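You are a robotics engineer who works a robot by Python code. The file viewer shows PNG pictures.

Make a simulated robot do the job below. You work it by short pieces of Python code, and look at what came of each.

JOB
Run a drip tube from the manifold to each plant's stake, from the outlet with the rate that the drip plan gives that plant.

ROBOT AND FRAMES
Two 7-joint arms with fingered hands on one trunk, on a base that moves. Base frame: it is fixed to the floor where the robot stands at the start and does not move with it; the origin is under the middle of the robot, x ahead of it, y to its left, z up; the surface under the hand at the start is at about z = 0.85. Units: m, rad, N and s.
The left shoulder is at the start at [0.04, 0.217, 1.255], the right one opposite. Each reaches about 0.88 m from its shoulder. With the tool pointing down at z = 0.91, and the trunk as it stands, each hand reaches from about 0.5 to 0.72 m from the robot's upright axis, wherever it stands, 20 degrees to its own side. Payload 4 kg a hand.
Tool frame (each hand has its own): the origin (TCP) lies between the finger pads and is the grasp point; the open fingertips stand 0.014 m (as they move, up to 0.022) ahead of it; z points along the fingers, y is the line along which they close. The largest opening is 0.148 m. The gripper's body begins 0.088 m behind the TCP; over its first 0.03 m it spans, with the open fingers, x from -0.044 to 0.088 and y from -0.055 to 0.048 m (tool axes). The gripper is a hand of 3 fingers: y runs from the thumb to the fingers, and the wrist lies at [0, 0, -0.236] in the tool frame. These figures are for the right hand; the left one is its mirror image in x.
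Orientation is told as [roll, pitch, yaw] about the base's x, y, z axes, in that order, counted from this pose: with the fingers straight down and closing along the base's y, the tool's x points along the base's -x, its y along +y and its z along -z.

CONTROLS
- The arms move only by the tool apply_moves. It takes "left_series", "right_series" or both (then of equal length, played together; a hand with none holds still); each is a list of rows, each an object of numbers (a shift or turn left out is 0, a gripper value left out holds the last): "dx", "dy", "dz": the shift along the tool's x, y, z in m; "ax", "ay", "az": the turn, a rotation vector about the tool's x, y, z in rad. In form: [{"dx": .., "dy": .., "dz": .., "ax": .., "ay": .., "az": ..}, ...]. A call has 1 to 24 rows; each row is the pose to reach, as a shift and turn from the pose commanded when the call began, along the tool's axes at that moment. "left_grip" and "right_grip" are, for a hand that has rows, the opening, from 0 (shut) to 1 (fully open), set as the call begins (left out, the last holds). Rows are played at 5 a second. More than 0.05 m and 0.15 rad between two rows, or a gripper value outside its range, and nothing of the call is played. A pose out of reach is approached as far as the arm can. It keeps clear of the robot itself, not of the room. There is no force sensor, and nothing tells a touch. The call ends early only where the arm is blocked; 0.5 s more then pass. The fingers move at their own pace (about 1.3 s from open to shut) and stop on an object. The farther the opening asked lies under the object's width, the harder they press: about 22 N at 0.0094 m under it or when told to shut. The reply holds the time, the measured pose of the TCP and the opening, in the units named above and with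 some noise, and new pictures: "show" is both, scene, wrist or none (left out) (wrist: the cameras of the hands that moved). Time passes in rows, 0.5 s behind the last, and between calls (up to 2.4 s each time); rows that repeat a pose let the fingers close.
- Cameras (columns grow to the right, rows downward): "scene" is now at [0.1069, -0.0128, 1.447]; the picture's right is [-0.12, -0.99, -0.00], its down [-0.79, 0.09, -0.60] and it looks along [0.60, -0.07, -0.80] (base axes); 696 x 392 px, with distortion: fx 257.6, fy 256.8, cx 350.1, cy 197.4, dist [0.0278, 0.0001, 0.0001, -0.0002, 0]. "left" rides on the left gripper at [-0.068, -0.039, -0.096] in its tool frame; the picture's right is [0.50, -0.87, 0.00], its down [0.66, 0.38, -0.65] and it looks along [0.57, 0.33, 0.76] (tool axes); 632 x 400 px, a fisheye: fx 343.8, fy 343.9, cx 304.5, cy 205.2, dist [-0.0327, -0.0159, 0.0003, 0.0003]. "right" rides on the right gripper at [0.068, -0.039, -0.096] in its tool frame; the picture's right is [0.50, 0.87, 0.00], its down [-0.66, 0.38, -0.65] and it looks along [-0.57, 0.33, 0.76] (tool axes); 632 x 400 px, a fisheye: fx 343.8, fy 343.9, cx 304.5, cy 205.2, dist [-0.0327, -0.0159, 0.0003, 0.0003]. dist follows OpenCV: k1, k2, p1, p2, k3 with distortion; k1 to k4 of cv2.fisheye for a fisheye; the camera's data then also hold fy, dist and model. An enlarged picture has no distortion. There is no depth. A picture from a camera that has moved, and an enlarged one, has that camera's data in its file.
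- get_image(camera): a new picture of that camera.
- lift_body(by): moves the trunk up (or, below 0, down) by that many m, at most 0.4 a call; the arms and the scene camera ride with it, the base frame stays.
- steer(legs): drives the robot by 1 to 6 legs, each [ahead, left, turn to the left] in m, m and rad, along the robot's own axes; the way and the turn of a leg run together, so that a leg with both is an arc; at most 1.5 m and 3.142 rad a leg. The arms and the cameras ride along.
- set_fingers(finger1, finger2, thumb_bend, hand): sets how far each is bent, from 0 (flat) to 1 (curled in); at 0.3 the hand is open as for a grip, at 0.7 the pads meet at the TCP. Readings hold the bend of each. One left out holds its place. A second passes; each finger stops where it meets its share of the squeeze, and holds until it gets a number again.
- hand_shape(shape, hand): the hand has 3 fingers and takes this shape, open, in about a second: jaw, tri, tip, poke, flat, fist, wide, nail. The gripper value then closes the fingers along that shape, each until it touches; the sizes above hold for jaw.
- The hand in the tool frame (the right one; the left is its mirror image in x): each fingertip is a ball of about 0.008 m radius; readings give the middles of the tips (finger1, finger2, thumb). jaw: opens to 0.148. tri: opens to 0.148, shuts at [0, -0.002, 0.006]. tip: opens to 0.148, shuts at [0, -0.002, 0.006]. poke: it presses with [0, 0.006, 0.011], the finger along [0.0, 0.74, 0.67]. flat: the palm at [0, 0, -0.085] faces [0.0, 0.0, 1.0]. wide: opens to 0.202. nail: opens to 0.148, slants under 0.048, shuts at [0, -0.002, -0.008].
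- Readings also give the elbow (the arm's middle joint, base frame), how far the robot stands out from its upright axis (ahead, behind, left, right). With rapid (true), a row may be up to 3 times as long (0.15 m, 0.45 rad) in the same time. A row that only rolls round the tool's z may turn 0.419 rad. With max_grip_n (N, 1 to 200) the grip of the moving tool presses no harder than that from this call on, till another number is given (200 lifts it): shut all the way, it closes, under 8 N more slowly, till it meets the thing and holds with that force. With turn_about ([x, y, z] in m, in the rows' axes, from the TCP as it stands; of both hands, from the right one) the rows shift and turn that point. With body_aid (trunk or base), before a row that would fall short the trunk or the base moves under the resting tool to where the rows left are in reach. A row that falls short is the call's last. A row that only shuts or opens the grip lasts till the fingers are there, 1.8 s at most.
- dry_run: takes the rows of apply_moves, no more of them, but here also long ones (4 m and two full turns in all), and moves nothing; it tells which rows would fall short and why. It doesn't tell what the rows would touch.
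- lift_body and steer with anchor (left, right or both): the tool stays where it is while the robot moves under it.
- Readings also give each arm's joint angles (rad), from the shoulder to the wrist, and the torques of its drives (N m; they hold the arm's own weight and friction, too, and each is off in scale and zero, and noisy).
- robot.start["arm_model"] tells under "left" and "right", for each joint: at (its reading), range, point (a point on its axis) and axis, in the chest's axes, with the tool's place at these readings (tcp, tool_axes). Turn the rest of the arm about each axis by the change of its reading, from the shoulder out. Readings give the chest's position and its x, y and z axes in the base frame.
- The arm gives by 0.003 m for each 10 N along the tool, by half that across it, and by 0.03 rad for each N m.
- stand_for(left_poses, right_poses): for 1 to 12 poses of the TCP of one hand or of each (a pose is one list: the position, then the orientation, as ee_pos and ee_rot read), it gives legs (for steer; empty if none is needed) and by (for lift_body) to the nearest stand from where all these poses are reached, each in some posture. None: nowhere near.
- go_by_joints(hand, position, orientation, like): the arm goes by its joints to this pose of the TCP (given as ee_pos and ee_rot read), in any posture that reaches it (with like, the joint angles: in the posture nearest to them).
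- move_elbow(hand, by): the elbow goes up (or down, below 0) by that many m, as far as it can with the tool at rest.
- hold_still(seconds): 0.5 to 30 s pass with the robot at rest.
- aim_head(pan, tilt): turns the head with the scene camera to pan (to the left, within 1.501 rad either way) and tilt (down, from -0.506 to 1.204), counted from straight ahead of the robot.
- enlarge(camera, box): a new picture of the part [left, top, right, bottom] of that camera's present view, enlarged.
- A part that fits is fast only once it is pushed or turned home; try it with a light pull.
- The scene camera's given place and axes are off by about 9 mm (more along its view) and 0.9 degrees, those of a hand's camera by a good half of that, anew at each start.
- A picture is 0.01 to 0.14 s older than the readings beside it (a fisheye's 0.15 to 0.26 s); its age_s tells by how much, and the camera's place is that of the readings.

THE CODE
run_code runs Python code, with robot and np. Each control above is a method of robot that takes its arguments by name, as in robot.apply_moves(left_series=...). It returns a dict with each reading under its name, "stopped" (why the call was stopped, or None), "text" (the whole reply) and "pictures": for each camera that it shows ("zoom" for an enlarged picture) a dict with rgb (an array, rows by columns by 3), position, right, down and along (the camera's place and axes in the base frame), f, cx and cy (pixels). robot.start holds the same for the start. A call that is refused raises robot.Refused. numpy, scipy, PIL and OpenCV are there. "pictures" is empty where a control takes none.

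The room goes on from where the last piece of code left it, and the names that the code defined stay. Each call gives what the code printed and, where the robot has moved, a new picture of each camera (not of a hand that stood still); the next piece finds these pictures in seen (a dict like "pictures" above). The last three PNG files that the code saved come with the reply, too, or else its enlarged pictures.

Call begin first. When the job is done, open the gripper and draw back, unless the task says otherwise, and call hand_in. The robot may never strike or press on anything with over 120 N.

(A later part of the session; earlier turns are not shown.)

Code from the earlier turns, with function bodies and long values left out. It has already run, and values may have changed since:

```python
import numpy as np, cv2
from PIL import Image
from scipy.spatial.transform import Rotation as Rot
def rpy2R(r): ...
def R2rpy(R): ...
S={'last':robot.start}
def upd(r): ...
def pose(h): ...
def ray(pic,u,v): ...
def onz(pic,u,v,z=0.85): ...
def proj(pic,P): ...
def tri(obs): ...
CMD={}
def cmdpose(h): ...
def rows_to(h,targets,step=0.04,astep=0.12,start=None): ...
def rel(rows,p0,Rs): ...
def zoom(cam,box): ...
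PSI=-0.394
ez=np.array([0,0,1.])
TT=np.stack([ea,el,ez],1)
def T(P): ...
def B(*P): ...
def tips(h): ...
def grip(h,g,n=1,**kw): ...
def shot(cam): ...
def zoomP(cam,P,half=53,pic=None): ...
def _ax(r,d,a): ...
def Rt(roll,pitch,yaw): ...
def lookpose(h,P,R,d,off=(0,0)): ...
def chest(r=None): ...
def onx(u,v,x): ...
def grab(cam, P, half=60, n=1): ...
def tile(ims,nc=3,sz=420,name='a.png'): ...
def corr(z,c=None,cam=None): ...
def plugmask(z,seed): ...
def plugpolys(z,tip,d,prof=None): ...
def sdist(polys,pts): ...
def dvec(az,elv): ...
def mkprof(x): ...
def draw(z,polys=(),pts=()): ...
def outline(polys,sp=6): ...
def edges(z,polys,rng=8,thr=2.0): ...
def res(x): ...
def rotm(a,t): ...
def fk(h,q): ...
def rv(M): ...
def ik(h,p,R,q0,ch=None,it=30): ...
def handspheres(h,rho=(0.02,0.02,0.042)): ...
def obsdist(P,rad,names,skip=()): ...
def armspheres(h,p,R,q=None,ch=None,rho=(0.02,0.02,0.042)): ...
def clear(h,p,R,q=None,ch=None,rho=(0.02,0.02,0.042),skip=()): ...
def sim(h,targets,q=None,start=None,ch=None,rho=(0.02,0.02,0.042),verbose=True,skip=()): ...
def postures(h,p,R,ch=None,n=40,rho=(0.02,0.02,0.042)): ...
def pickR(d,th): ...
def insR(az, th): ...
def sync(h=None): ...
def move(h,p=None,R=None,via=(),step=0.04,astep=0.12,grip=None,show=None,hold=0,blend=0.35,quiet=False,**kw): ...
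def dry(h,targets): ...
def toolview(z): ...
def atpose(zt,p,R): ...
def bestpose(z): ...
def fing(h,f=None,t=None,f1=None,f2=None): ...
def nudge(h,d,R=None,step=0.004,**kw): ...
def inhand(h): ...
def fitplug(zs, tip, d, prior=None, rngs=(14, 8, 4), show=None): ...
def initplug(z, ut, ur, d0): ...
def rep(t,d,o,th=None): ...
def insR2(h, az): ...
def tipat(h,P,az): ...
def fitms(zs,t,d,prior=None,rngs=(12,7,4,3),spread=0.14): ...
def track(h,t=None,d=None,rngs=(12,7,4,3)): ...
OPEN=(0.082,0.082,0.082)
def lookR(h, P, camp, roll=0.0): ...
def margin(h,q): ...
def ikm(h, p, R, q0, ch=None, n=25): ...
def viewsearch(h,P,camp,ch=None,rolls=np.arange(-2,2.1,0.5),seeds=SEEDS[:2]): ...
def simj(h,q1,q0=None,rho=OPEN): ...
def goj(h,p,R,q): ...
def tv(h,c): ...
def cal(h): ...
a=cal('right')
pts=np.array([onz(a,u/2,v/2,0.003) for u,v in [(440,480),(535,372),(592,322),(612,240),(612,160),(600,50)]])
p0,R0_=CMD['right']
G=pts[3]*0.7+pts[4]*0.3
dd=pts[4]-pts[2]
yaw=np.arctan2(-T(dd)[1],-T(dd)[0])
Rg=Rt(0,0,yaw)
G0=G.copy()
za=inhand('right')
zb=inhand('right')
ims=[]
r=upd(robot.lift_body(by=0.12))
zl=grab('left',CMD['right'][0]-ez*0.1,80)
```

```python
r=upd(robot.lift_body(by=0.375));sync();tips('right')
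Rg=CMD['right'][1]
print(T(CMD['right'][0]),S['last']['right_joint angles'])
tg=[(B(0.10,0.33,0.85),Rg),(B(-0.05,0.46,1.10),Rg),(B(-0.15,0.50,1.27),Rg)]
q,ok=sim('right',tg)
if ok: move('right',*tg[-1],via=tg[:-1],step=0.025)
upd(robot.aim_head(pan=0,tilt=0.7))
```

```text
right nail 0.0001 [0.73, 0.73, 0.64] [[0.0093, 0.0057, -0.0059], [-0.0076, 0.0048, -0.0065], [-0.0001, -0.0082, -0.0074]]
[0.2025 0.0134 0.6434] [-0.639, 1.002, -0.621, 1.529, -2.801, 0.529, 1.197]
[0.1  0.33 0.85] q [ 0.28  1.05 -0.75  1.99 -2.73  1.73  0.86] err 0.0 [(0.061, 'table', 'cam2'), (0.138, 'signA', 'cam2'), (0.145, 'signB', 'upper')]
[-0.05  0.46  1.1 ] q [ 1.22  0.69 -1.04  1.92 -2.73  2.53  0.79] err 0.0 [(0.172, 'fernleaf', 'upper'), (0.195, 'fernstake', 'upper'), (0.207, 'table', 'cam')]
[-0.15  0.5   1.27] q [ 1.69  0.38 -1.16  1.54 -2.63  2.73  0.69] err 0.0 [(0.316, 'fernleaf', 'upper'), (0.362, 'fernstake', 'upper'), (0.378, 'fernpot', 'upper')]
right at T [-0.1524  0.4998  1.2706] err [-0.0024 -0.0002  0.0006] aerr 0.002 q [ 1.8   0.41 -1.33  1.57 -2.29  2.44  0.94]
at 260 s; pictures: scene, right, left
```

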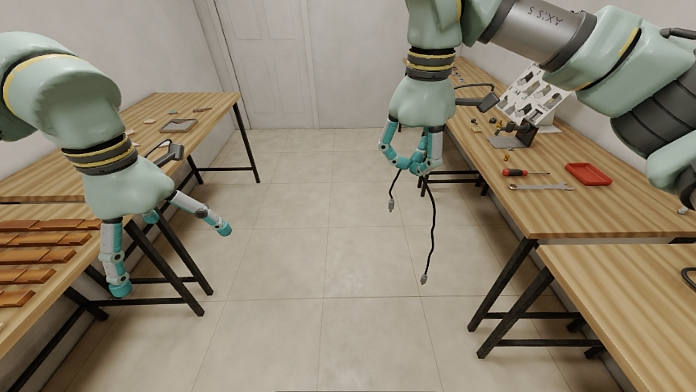

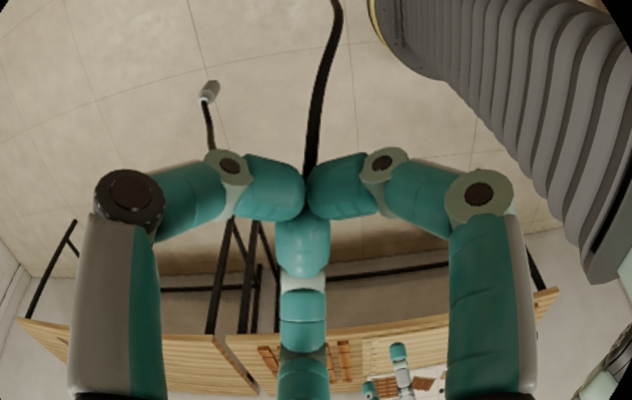

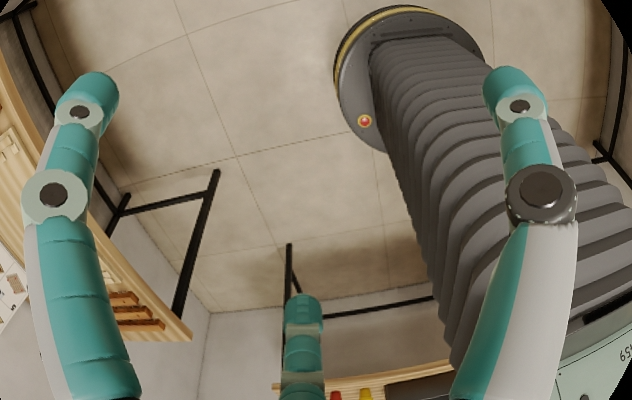

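```python
def rpose():
    x,y,hd=S['last']['robot x, y, heading'];t=T([x,y,0]);return t[0],t[1],hd-PSI
def legto(a,l,hd=None):
    a0,l0,h0=rpose();d=np.array([a-a0,l-l0]);c,s=np.cos(h0),np.sin(h0)
    return [float(c*d[0]+s*d[1]),float(-s*d[0]+c*d[1]),0.0]
def drive(a=None,l=None,hd=None,turn_first=False,**kw):
    def turn():
        if hd is not None and abs(hd-rpose()[2])>0.01: upd(robot.steer(legs=[[0,0,float(hd-rpose()[2])]],**kw))
    if turn_first:turn()
    if a is not None: upd(robot.steer(legs=[legto(a,l)],**kw))
    if not turn_first:turn()
    sync();print('robot at',np.round(rpose(),3),S['last']['stands out'])
drive(-0.26,0.50,0.0)
drive(0.0,0.50)
upd(robot.aim_head(pan=0,tilt=0.75))
upd(robot.hold_still(seconds=2))
tips('right');print(T(CMD['right'][0]),T(CMD['left'][0]))
```

```text
robot at [-0.262  0.494 -0.005] [0.554, 0.276, 0.593, 0.407]
robot at [-0.007  0.498 -0.003] [0.551, 0.276, 0.594, 0.407]
right nail 0.0001 [0.73, 0.73, 0.64] [[0.008, 0.0065, -0.0062], [-0.0076, 0.0048, -0.0065], [-0.0001, -0.0082, -0.0074]]
[0.4901 0.398  1.2727] [0.3912 0.7996 1.1988]
at 274 s; pictures: scene, right, left
```

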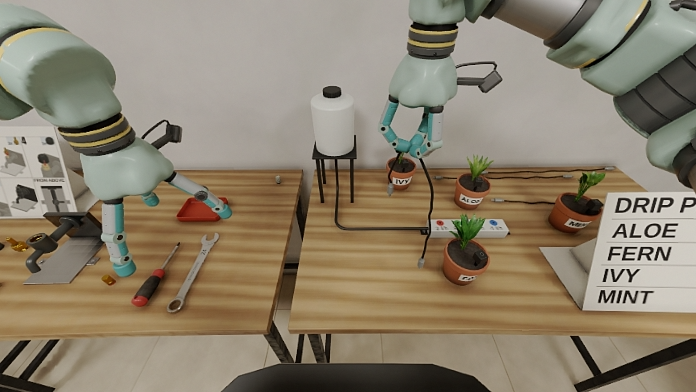

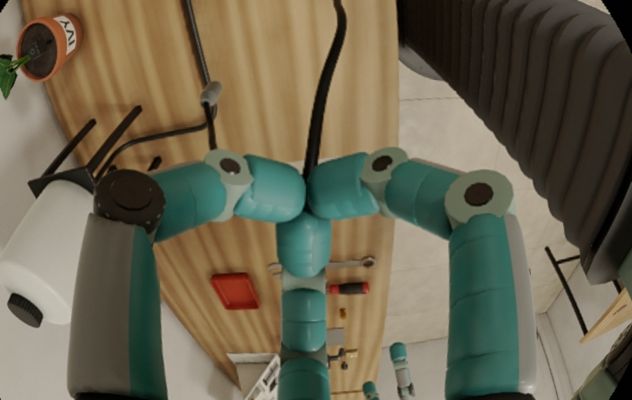

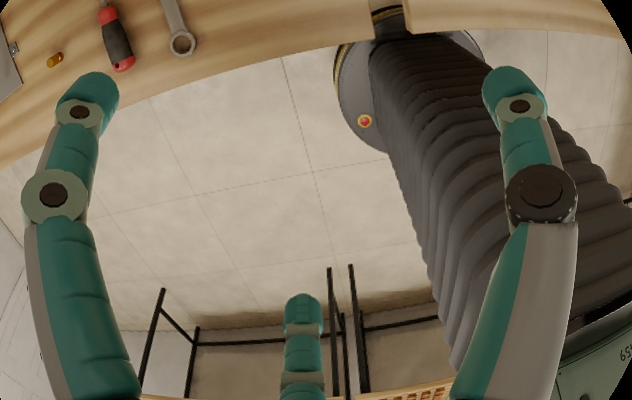

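```python
sc=shot('scene');o,w=ray(sc,421,263);P=o+w*((0.46-T(o)[0])/T(w)[0]);print(T(P))
THA=np.radians(58)
RA=insR(-np.pi/2,THA)
pre=P+B(0,0.12,0.03)
tg=[(B(0.45,0.62,1.1),RA),(pre,RA)]
q,ok=sim('left',tg,rho=OPEN)
move('left',*tg[-1],via=tg[:-1],grip=0.5)
g1=grab('left',P,90);g2=grab('scene',P,58)
tile([g1['rgb'],g2['rgb']],2,632)
```

```text
[0.46   0.3254 0.9877]
[0.45 0.62 1.1 ] q [ 1.31  0.85 -1.3   1.96 -1.84  1.43  2.2 ] err 0.0 [(0.193, 'table', 'tip'), (0.252, 'tank', 'tip'), (0.321, 'fernleaf', 'tip')]
[0.46   0.4454 1.0177] q [ 1.2   0.4  -1.41  1.76 -2.12  1.3   2.5 ] err 0.0 [(0.111, 'table', 'tip'), (0.145, 'fernleaf', 'tip'), (0.173, 'fernpot', 'tip')]
left at T [0.462  0.4428 1.0169] err [ 0.002  -0.0026 -0.0008] aerr 0.005 q [ 1.22  0.41 -1.41  1.78 -2.12  1.31  2.51]
at 282 s; pictures: scene, left, a.png
```

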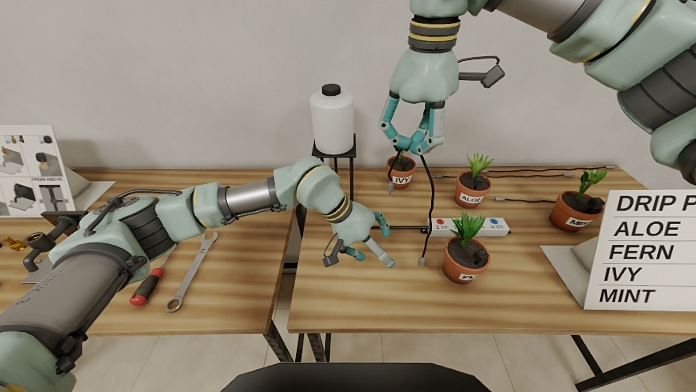

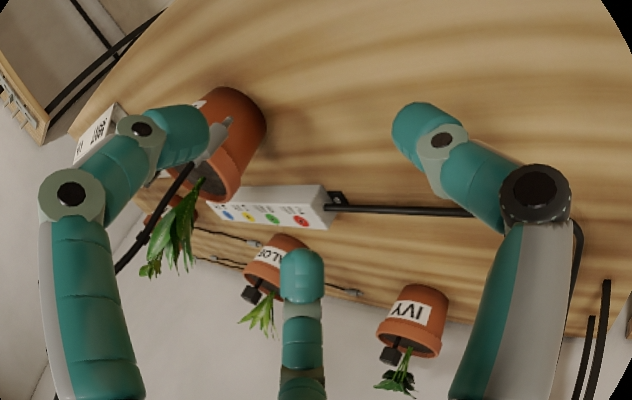

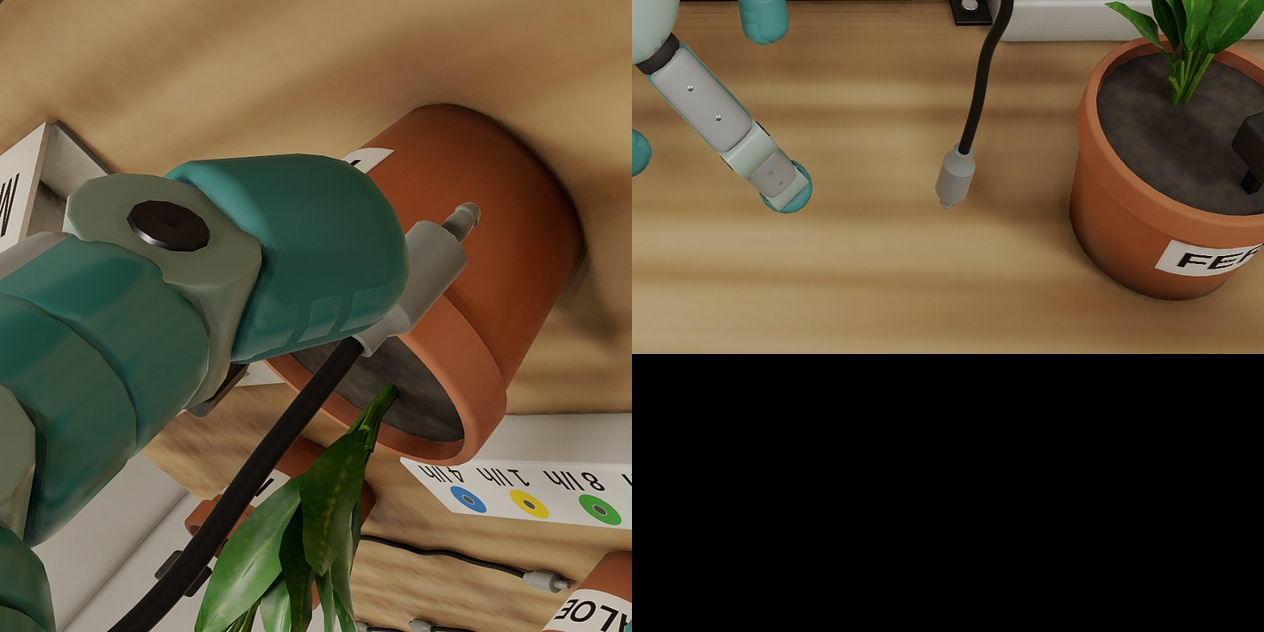

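```python
def W(z): return atpose(toolview(z),*bestpose(z)) if z['cam']!='scene' else corr(z)
w1=W(g1);k=696/632
t,e=tri([(w1,470,209),(g2,(946-632)*k,206*k)]);r_,e2=tri([(w1,361,345),(g2,(963-632)*k,150*k)]);print(T(t),e,T(r_),e2,np.linalg.norm(t-r_))
d=(t-r_)/np.linalg.norm(t-r_)
t,d,o=fitms([w1],t,d);print(T(t),T(d),o['n'],o['med'],o['sd'])
GP=np.array([0,0,0.006]);SG=0.024
def alignR(R,dt,d):
    w=R@dt;a=np.cross(w,d);s=np.linalg.norm(a)
    return Rot.from_rotvec(a/s*np.arctan2(s,w@d)).as_matrix()@R if s>1e-6 else R
dT=np.array([0,-np.cos(THA),np.sin(THA)])
RA2=alignR(RA,dT,d);pg=t-d*SG-RA2@GP
sim('left',[(pg+B(0,0.025,0),RA2),(pg,RA2)],rho=(0.045,)*3)
move('left',pg+B(0,0.025,0),RA2,step=0.02)
z=inhand('left');p_,R_=bestpose(z)
t2,d2,o2=fitms([toolview(z)],R_.T@(t-p_),R_.T@d,rngs=(30,15,8,4));print(t2,d2,o2['n'],o2['med'],'pred',R_.T@(t-p_))
tile(o['ims']+o2['ims'],2,600)
```

```text
[0.4674 0.3192 0.9417] [0.0059, 0.0059] [0.4691 0.3189 0.9869] [0.0051, 0.0051] 0.04523751000240464
[0.4652 0.3232 0.9426] [-0.2958  0.4116 -0.8621] [32] 0.67 [0.0003 0.0034 0.0018 0.1112 0.1446]
[0.474  0.3391 0.969 ] q [ 1.35 -0.28 -1.66  0.71 -1.9   1.73  2.09] err 0.0 [(0.053, 'fernleaf', 'j2'), (0.059, 'fernpot', 'tip'), (0.096, 'table', 'tip')]
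[0.474  0.3141 0.969 ] q [ 1.32 -0.38 -1.57  0.54 -2.02  1.79  2.  ] err 0.002 [(0.028, 'fernleaf', 'j2'), (0.035, 'fernpot', 'tip'), (0.086, 'fernstake', 'j3')]
left at T [0.476  0.3393 0.9678] err [ 0.002   0.0002 -0.0012] aerr 0.005 q [ 1.35 -0.25 -1.65  0.77 -1.91  1.73  2.12]
[-0.0108  0.0049  0.0148] [-0.1488 -0.5789  0.8017] [20] 0.65 pred [-0.0029  0.0121  0.029 ]
at 284 s; pictures: scene, left, a.png
```

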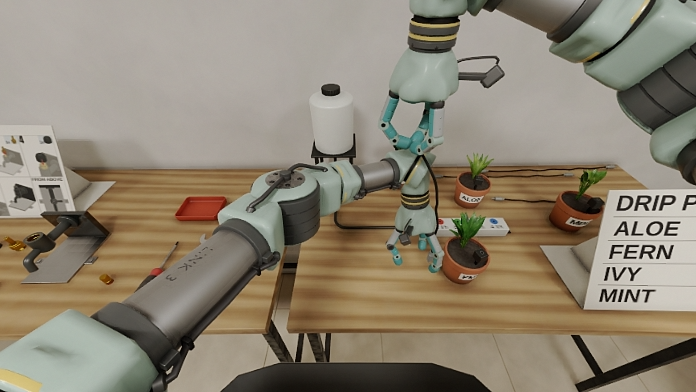

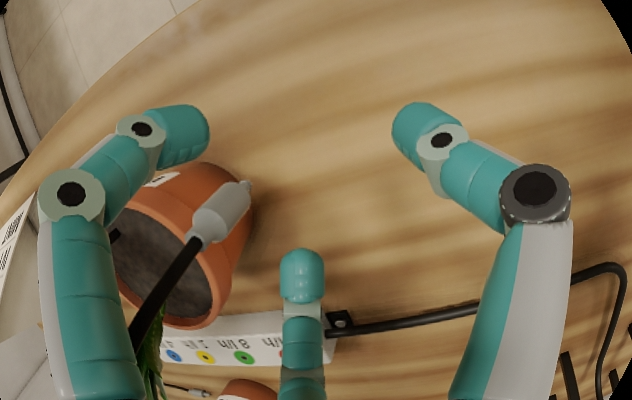

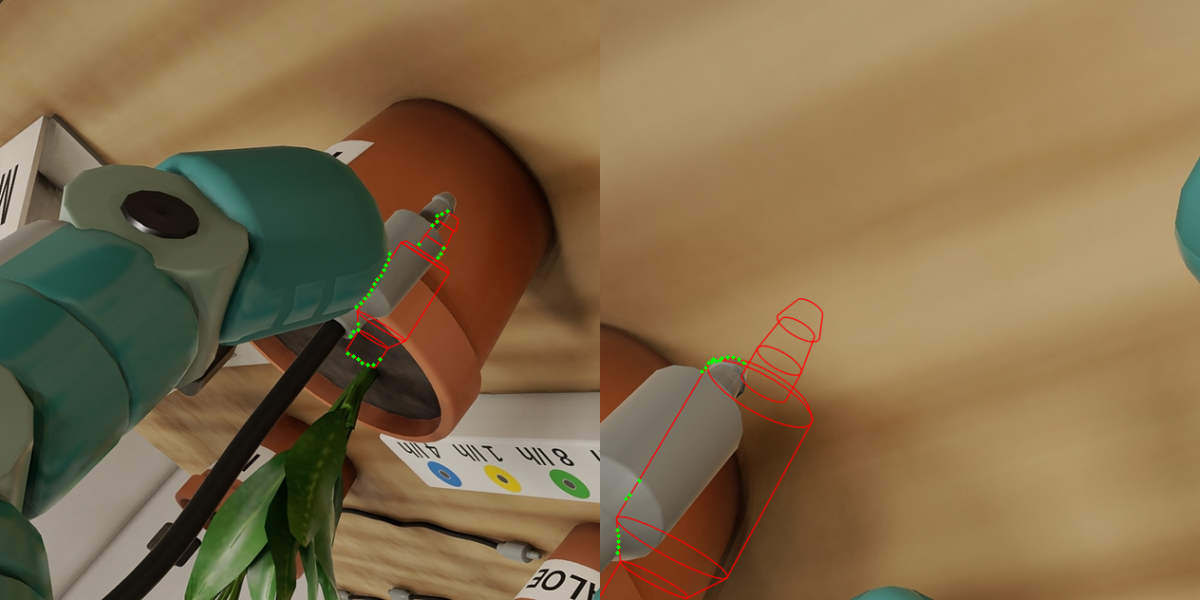

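```python
move('left',B(0.467,0.43,0.975),RA,step=0.02)
nudge('right',B(0,0.05,0),step=0.01)
upd(robot.hold_still(seconds=2))
P=B(0.467,0.37,0.965)
g1=grab('left',P,90);g2=grab('scene',P,58)
tile([g1['rgb'],g2['rgb']],2,632)
```

```text
left at T [0.4664 0.4299 0.9749] err [-0.0006 -0.0001 -0.0001] aerr 0.004 q [ 1.17  0.36 -1.46  1.69 -2.14  1.23  2.5 ]
right at T [0.4915 0.4453 1.2703] err [ 0.0015 -0.0027 -0.0024] aerr 0.006 q [ 1.81  0.29 -1.32  1.5  -2.29  2.43  1.  ]
at 290 s; pictures: scene, right, left, a.png
```

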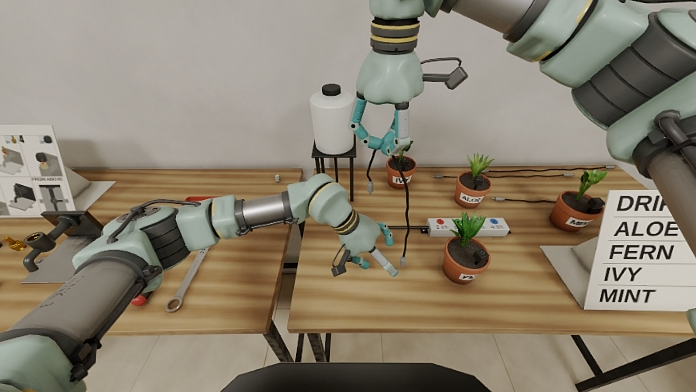

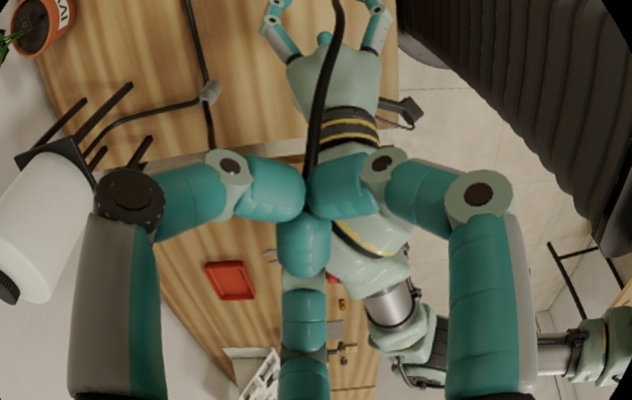

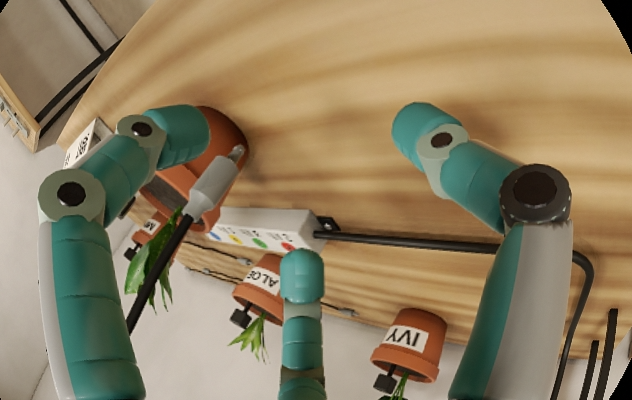

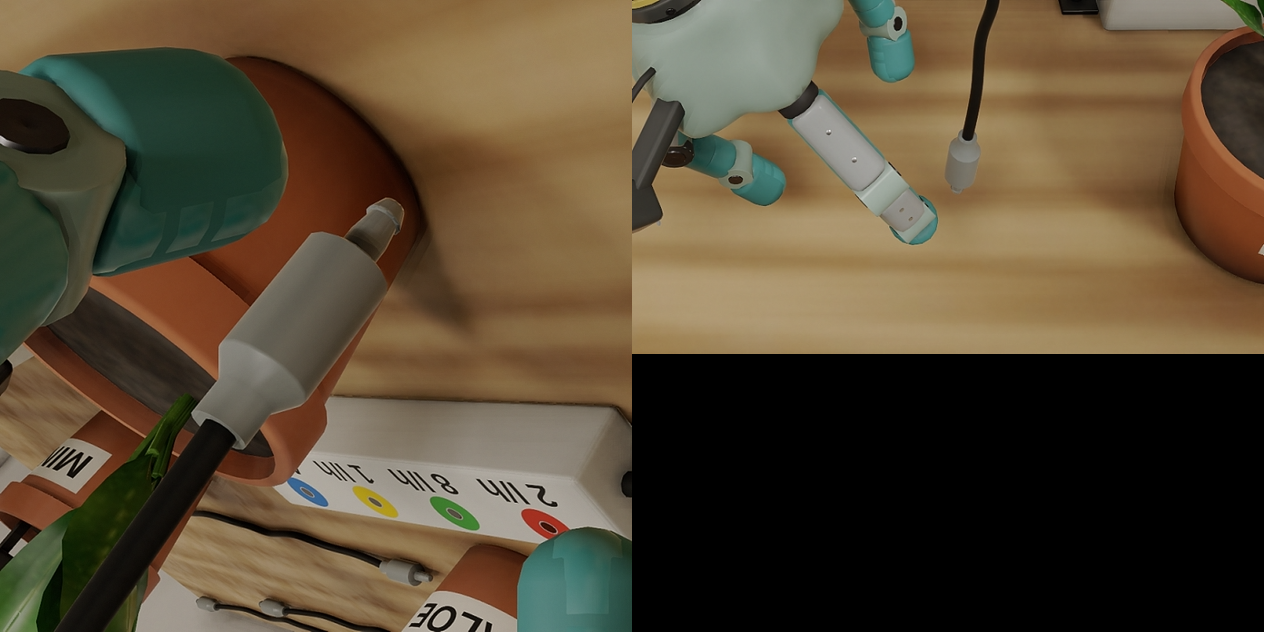

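```python
def good(o): return o['score']>=0.6*sum(o['n']) and sum(o['n'])>70 and o['med']<0.6
w1=W(g1);t,d=initplug(w1,(390,205),(219,427),-ez)
t,d,o=fitms([w1],t,d);print(T(t),T(d),o['n'],o['med'],o['score']);ims=o['ims']
assert good(o) and d@-ez>0.95
RA2=alignR(RA,dT,d);pg=t-d*SG-RA2@GP
move('left',pg,RA2,step=0.012)
upd(robot.hold_still(seconds=1))
z=inhand('left');p_,R_=bestpose(z)
t2,d2,o2=fitms([toolview(z)],R_.T@(t-p_),R_.T@d,rngs=(30,15,8,4));print(t2,d2,o2['n'],o2['med'],o2['score'],'pred',R_.T@(t-p_),'grip point',t2-d2*SG)
tile(ims+o2['ims'],2,600)
```

```text
[0.4589 0.3788 0.9489] [-0.0153  0.0125 -0.9998] [127] 0.04 122
left at T [0.4597 0.3809 0.9767] err [ 0.0004 -0.0007 -0.0013] aerr 0.004 q [ 1.19  0.24 -1.48  1.62 -2.15  1.24  2.56]
[-0.0006 -0.0154  0.0249] [ 0.0032 -0.5191  0.8547] [162] 0.44 143 pred [ 0.0001 -0.0124  0.0257] grip point [-0.0007 -0.003   0.0044]
at 292 s; pictures: scene, left, a.png
```

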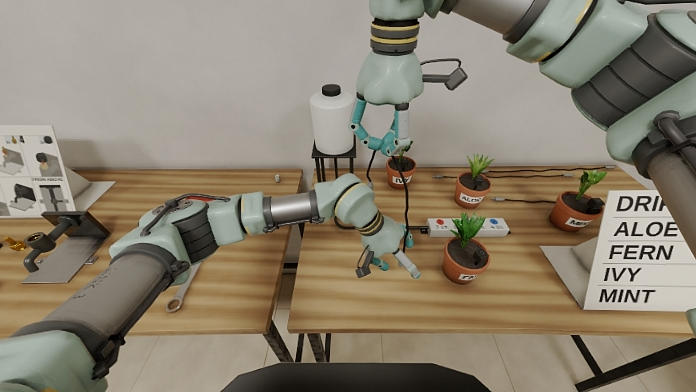

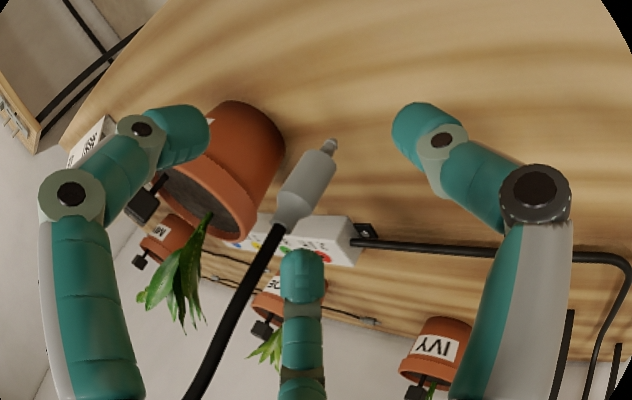

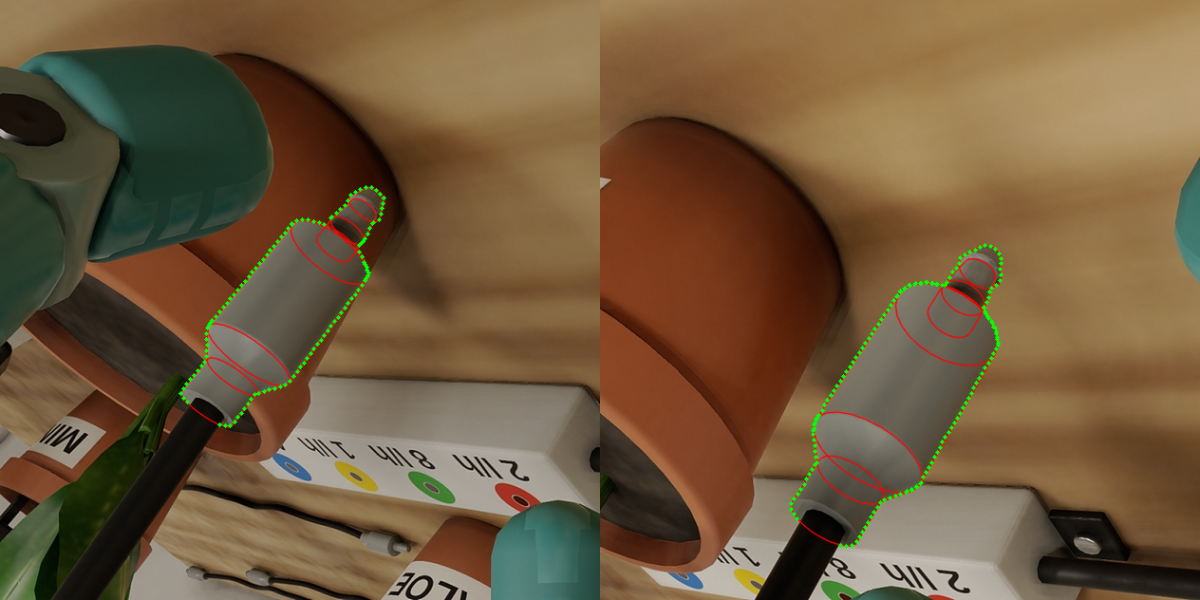

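```python
SG=0.026
dlt=(t2-d2*SG)-np.array([0,0.001,0.006]);nudge('left',CMD['left'][1]@dlt)
ims=[]
r=grip('left',0.16,n=5);tips('left');z=inhand('left');ims.append(z['rgb'])
r=grip('left',0.0,n=8);tips('left');z=inhand('left');ims.append(z['rgb'])
upd(robot.hold_still(seconds=3));tips('left');z=inhand('left');ims.append(z['rgb'])
g2=grab('scene',P,58)
tile(ims+[g2['rgb']],2,632)
```

```text
left at T [0.4588 0.3874 0.9779] err [ 0.      0.0019 -0.001 ] aerr 0.004 q [ 1.19  0.25 -1.48  1.63 -2.16  1.24  2.56]
left jaw 0.0237 [0.64, 0.64, 0.64] [[-0.0167, 0.0099, 0.0058], [0.0181, 0.0101, 0.0062], [0.001, -0.0193, 0.0064]]
left jaw 0.0 [0.69, 0.7, 0.7] [[-0.0072, 0.004, 0.0065], [0.0063, 0.0068, 0.0062], [0.0011, -0.001, 0.0045]]
left jaw 0.0 [0.69, 0.7, 0.7] [[-0.0072, 0.004, 0.0065], [0.0063, 0.0068, 0.0062], [0.0011, -0.001, 0.0045]]
at 303 s; pictures: scene, left, a.png
```

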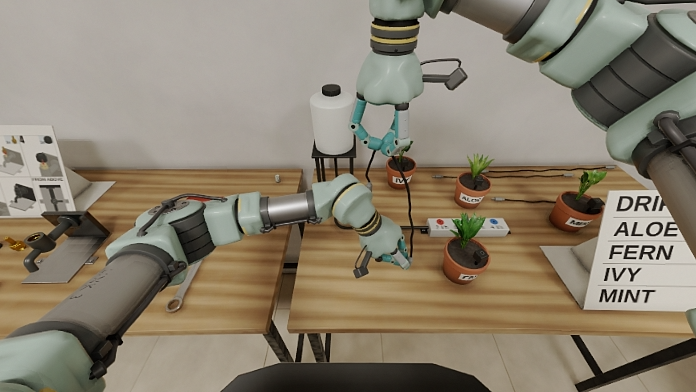

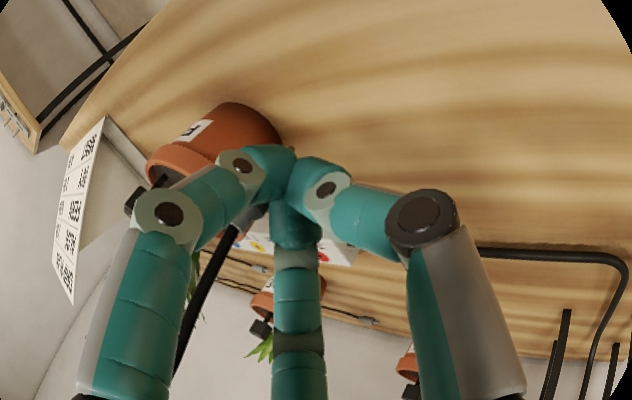

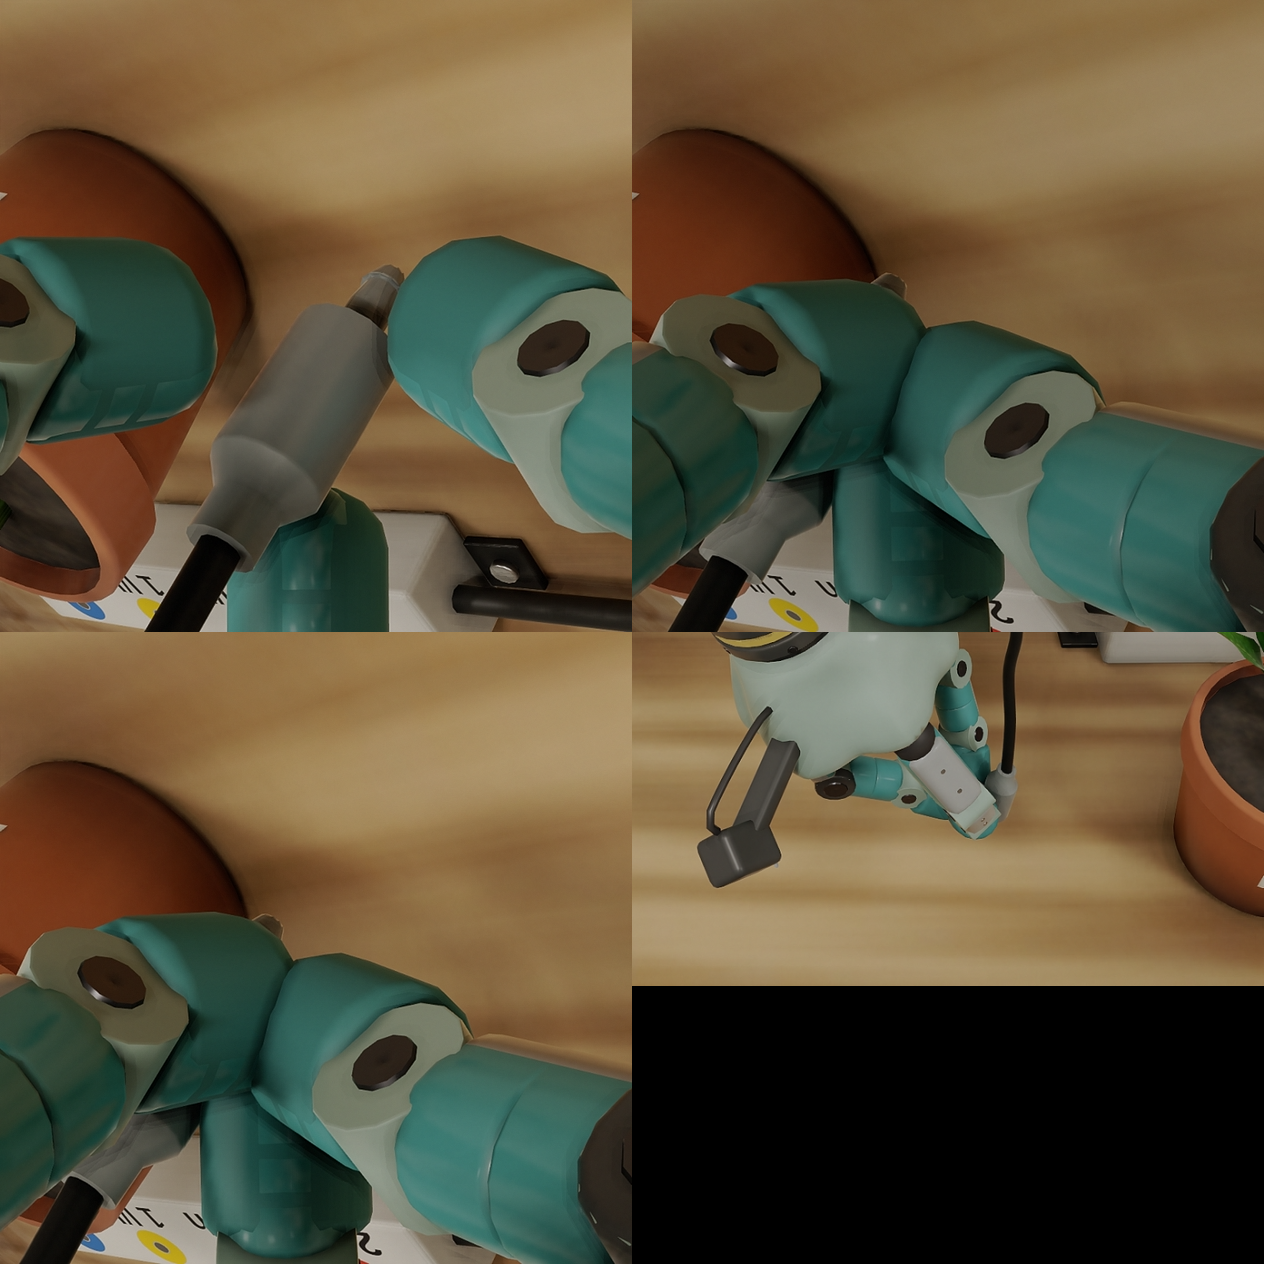

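```python
r=grip('left',0.35,n=6);upd(robot.hold_still(seconds=1.5))
fing('left',t=0.62)
nudge('left',B(0,-0.004,0))
upd(robot.hold_still(seconds=1))
z=inhand('left');t2,d2,o2=fitms([toolview(z)],t2+[0,0.002,0],d2,rngs=(30,15,8,4));print(t2,d2,o2['n'],o2['med'],o2['score'],'grip point',t2-d2*SG)
tile(o2['ims'],1,632)
```

```text
left bend [0.56, 0.56, 0.62] [[-0.0297, 0.0174, 0.0052], [0.0289, 0.0174, 0.0057], [0.0, -0.0224, 0.0066]]
left at T [0.4597 0.3831 0.9787] err [ 0.001   0.0016 -0.0002] aerr 0.004 q [ 1.19  0.24 -1.48  1.63 -2.16  1.24  2.56]
[ 0.0026 -0.0168  0.0263] [ 0.0379 -0.5089  0.86  ] [131] 0.45 112 grip point [ 0.0016 -0.0036  0.0039]
at 310 s; pictures: scene, left, a.png
```

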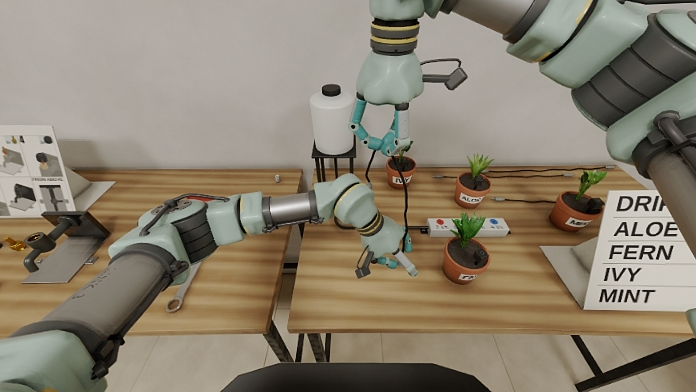

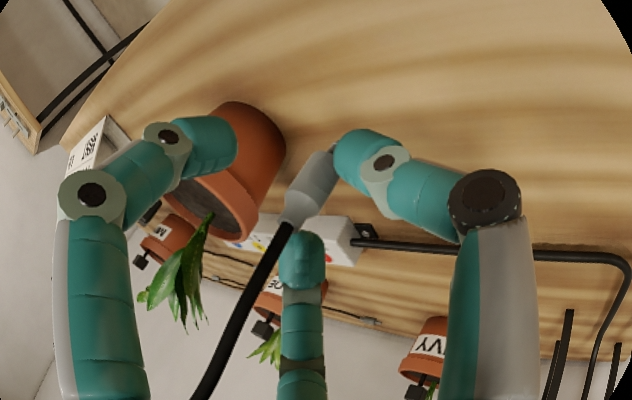

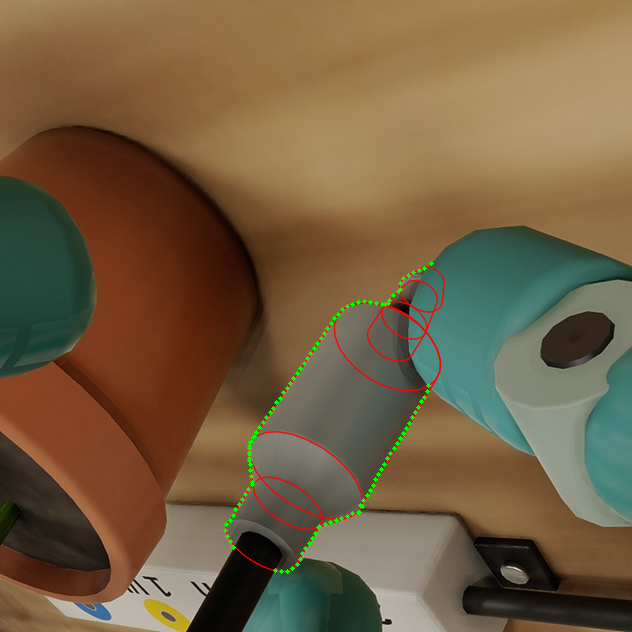

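```python
nudge('left',ez*0.003)
ims=[]
for f in(0.65,0.68,0.72):
    fing('left',f);z=inhand('left');ims.append(z['rgb'])
upd(robot.hold_still(seconds=4));tips('left');z=inhand('left');ims.append(z['rgb'])
tile(ims,2,600)
```

```text
left at T [0.4589 0.3819 0.982 ] err [0.0002 0.0004 0.0001] aerr 0.004 q [ 1.19  0.24 -1.48  1.63 -2.16  1.24  2.57]
left bend [0.65, 0.65, 0.62] [[-0.0146, 0.0094, 0.0062], [0.0154, 0.0088, 0.0059], [0.0, -0.0224, 0.0066]]
left bend [0.68, 0.68, 0.62] [[-0.0112, 0.0055, 0.0056], [0.0099, 0.006, 0.0058], [0.0, -0.0224, 0.0066]]
left bend [0.71, 0.71, 0.62] [[-0.0059, 0.0038, 0.0041], [0.0059, 0.0046, 0.0043], [0.0004, -0.0205, 0.0062]]
left fingers 0.0106 [0.72, 0.7, 0.62] [[-0.0042, 0.0016, 0.0028], [0.008, 0.0017, 0.005], [0.0, -0.0229, 0.0058]]
at 319 s; pictures: scene, left, a.png
```

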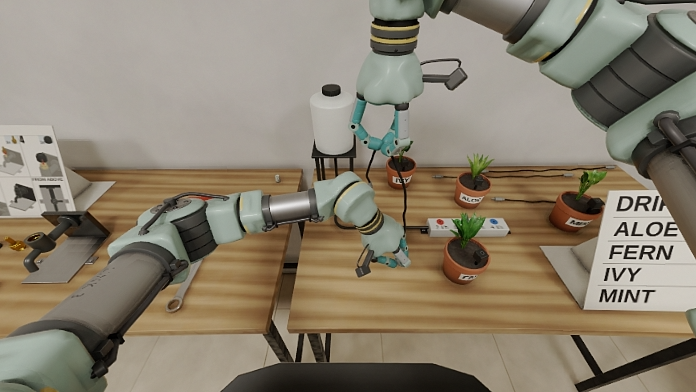

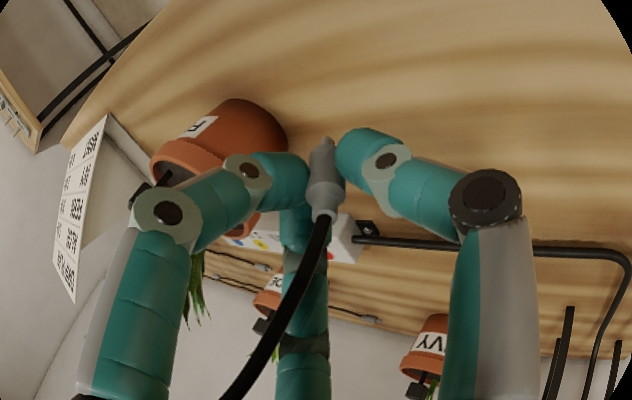

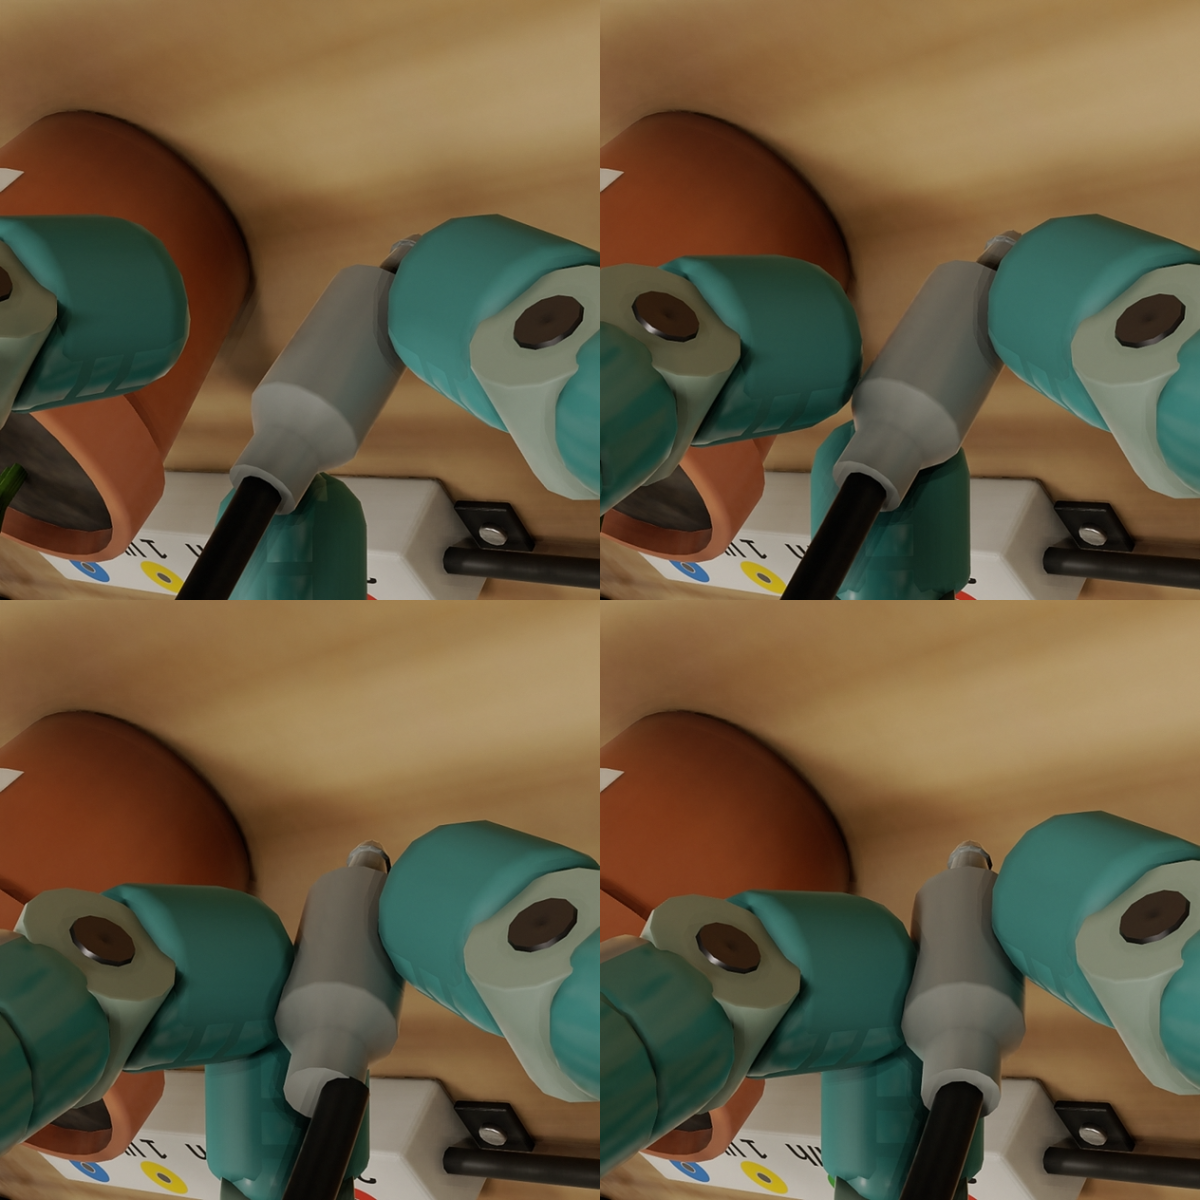

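```python
def rep2(t,d,o):
    s=(t[2]-0.006)/d[2];c=t-d*s
    print('tip',t,'tilt x,y',np.round(np.degrees(np.arcsin(d[:2])),1),'at tips s',round(s,4),'xy',c[:2],o['n'],o['med'],o.get('score'))
zt=toolview(z);t,d=initplug(zt,(370*632/600,254*632/600),(363*632/600,484*632/600),np.array([0,-0.1,1.]));t,d,o=fitms([zt],t,d);rep2(t,d,o);ims=o['ims']
for f,th in((0.685,0.64),(0.675,0.66),(0.675,0.675)):
    fing('left',f,th);z=inhand('left');t,d,o=fitms([toolview(z)],t+[0,0.002,0],d,rngs=(30,15,8,4));rep2(t,d,o);ims+=o['ims']
tile(ims,2,600)
```

```text
tip [ 0.0006 -0.0123  0.0308] tilt x,y [-3.1 -6.3] at tips s 0.0249 xy [ 0.0019 -0.0096] [113] 0.49 86
left bend [0.66, 0.66, 0.64] [[-0.0106, 0.0063, 0.0084], [0.0138, 0.0044, 0.0067], [0.0002, -0.0184, 0.0064]]
tip [ 0.0026 -0.0068  0.0391] tilt x,y [-5.1 -5.4] at tips s 0.0334 xy [ 0.0056 -0.0036] [64] 0.72 37
left bend [0.66, 0.67, 0.66] [[-0.0131, 0.0101, 0.0055], [0.012, 0.0059, 0.0056], [0.0001, -0.0161, 0.0057]]
tip [-0.0016 -0.0081  0.0512] tilt x,y [-40.7 -26.1] at tips s 0.0732 xy [0.0462 0.0241] [25] 0.6 13
left bend [0.65, 0.69, 0.67] [[-0.0115, 0.0132, 0.0053], [0.0103, 0.0037, 0.0041], [0.0003, -0.0143, 0.0061]]
tip [0.0029 0.0015 0.0461] tilt x,y [-8.2 -3.9] at tips s 0.0406 xy [0.0086 0.0042] [55] 0.69 29
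at 324 s; pictures: scene, a.png
```

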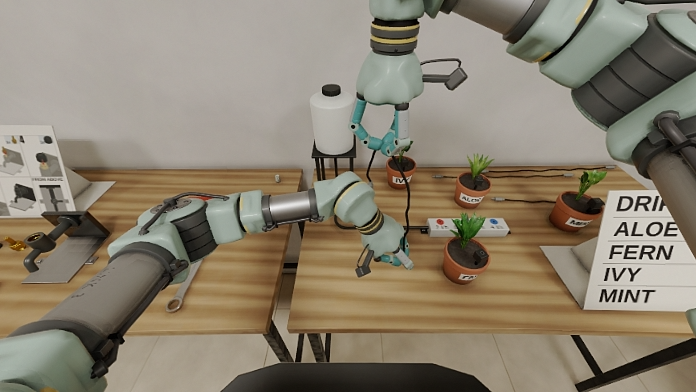

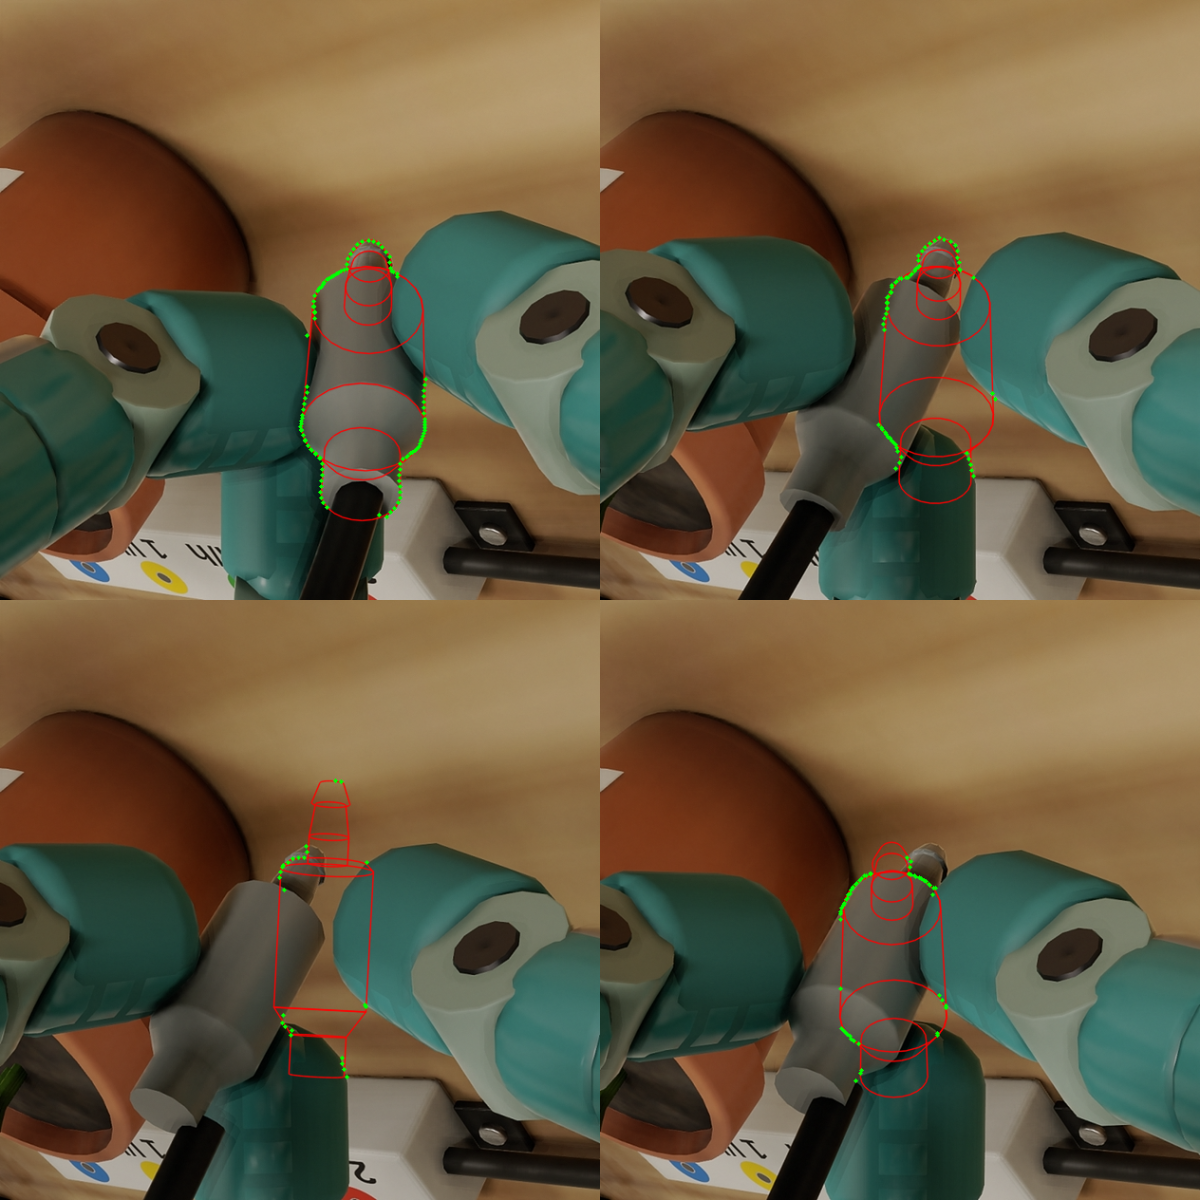

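```python
ims=[]
for i in range(3):
    upd(robot.hold_still(seconds=1.0));tips('left');z=inhand('left');ims.append(z['rgb'])
tile(ims,3,500)
```

```text
left fingers 0.0097 [0.67, 0.67, 0.67] [[-0.0113, 0.0074, 0.0067], [0.0134, 0.0048, 0.0065], [0.0003, -0.0143, 0.0061]]
left fingers 0.0099 [0.67, 0.67, 0.67] [[-0.0113, 0.0074, 0.0067], [0.0134, 0.0048, 0.0065], [0.0003, -0.0143, 0.0061]]
left fingers 0.0099 [0.67, 0.67, 0.67] [[-0.0113, 0.0074, 0.0067], [0.0134, 0.0048, 0.0065], [0.0003, -0.0143, 0.0061]]
at 329 s; pictures: scene, a.png
```

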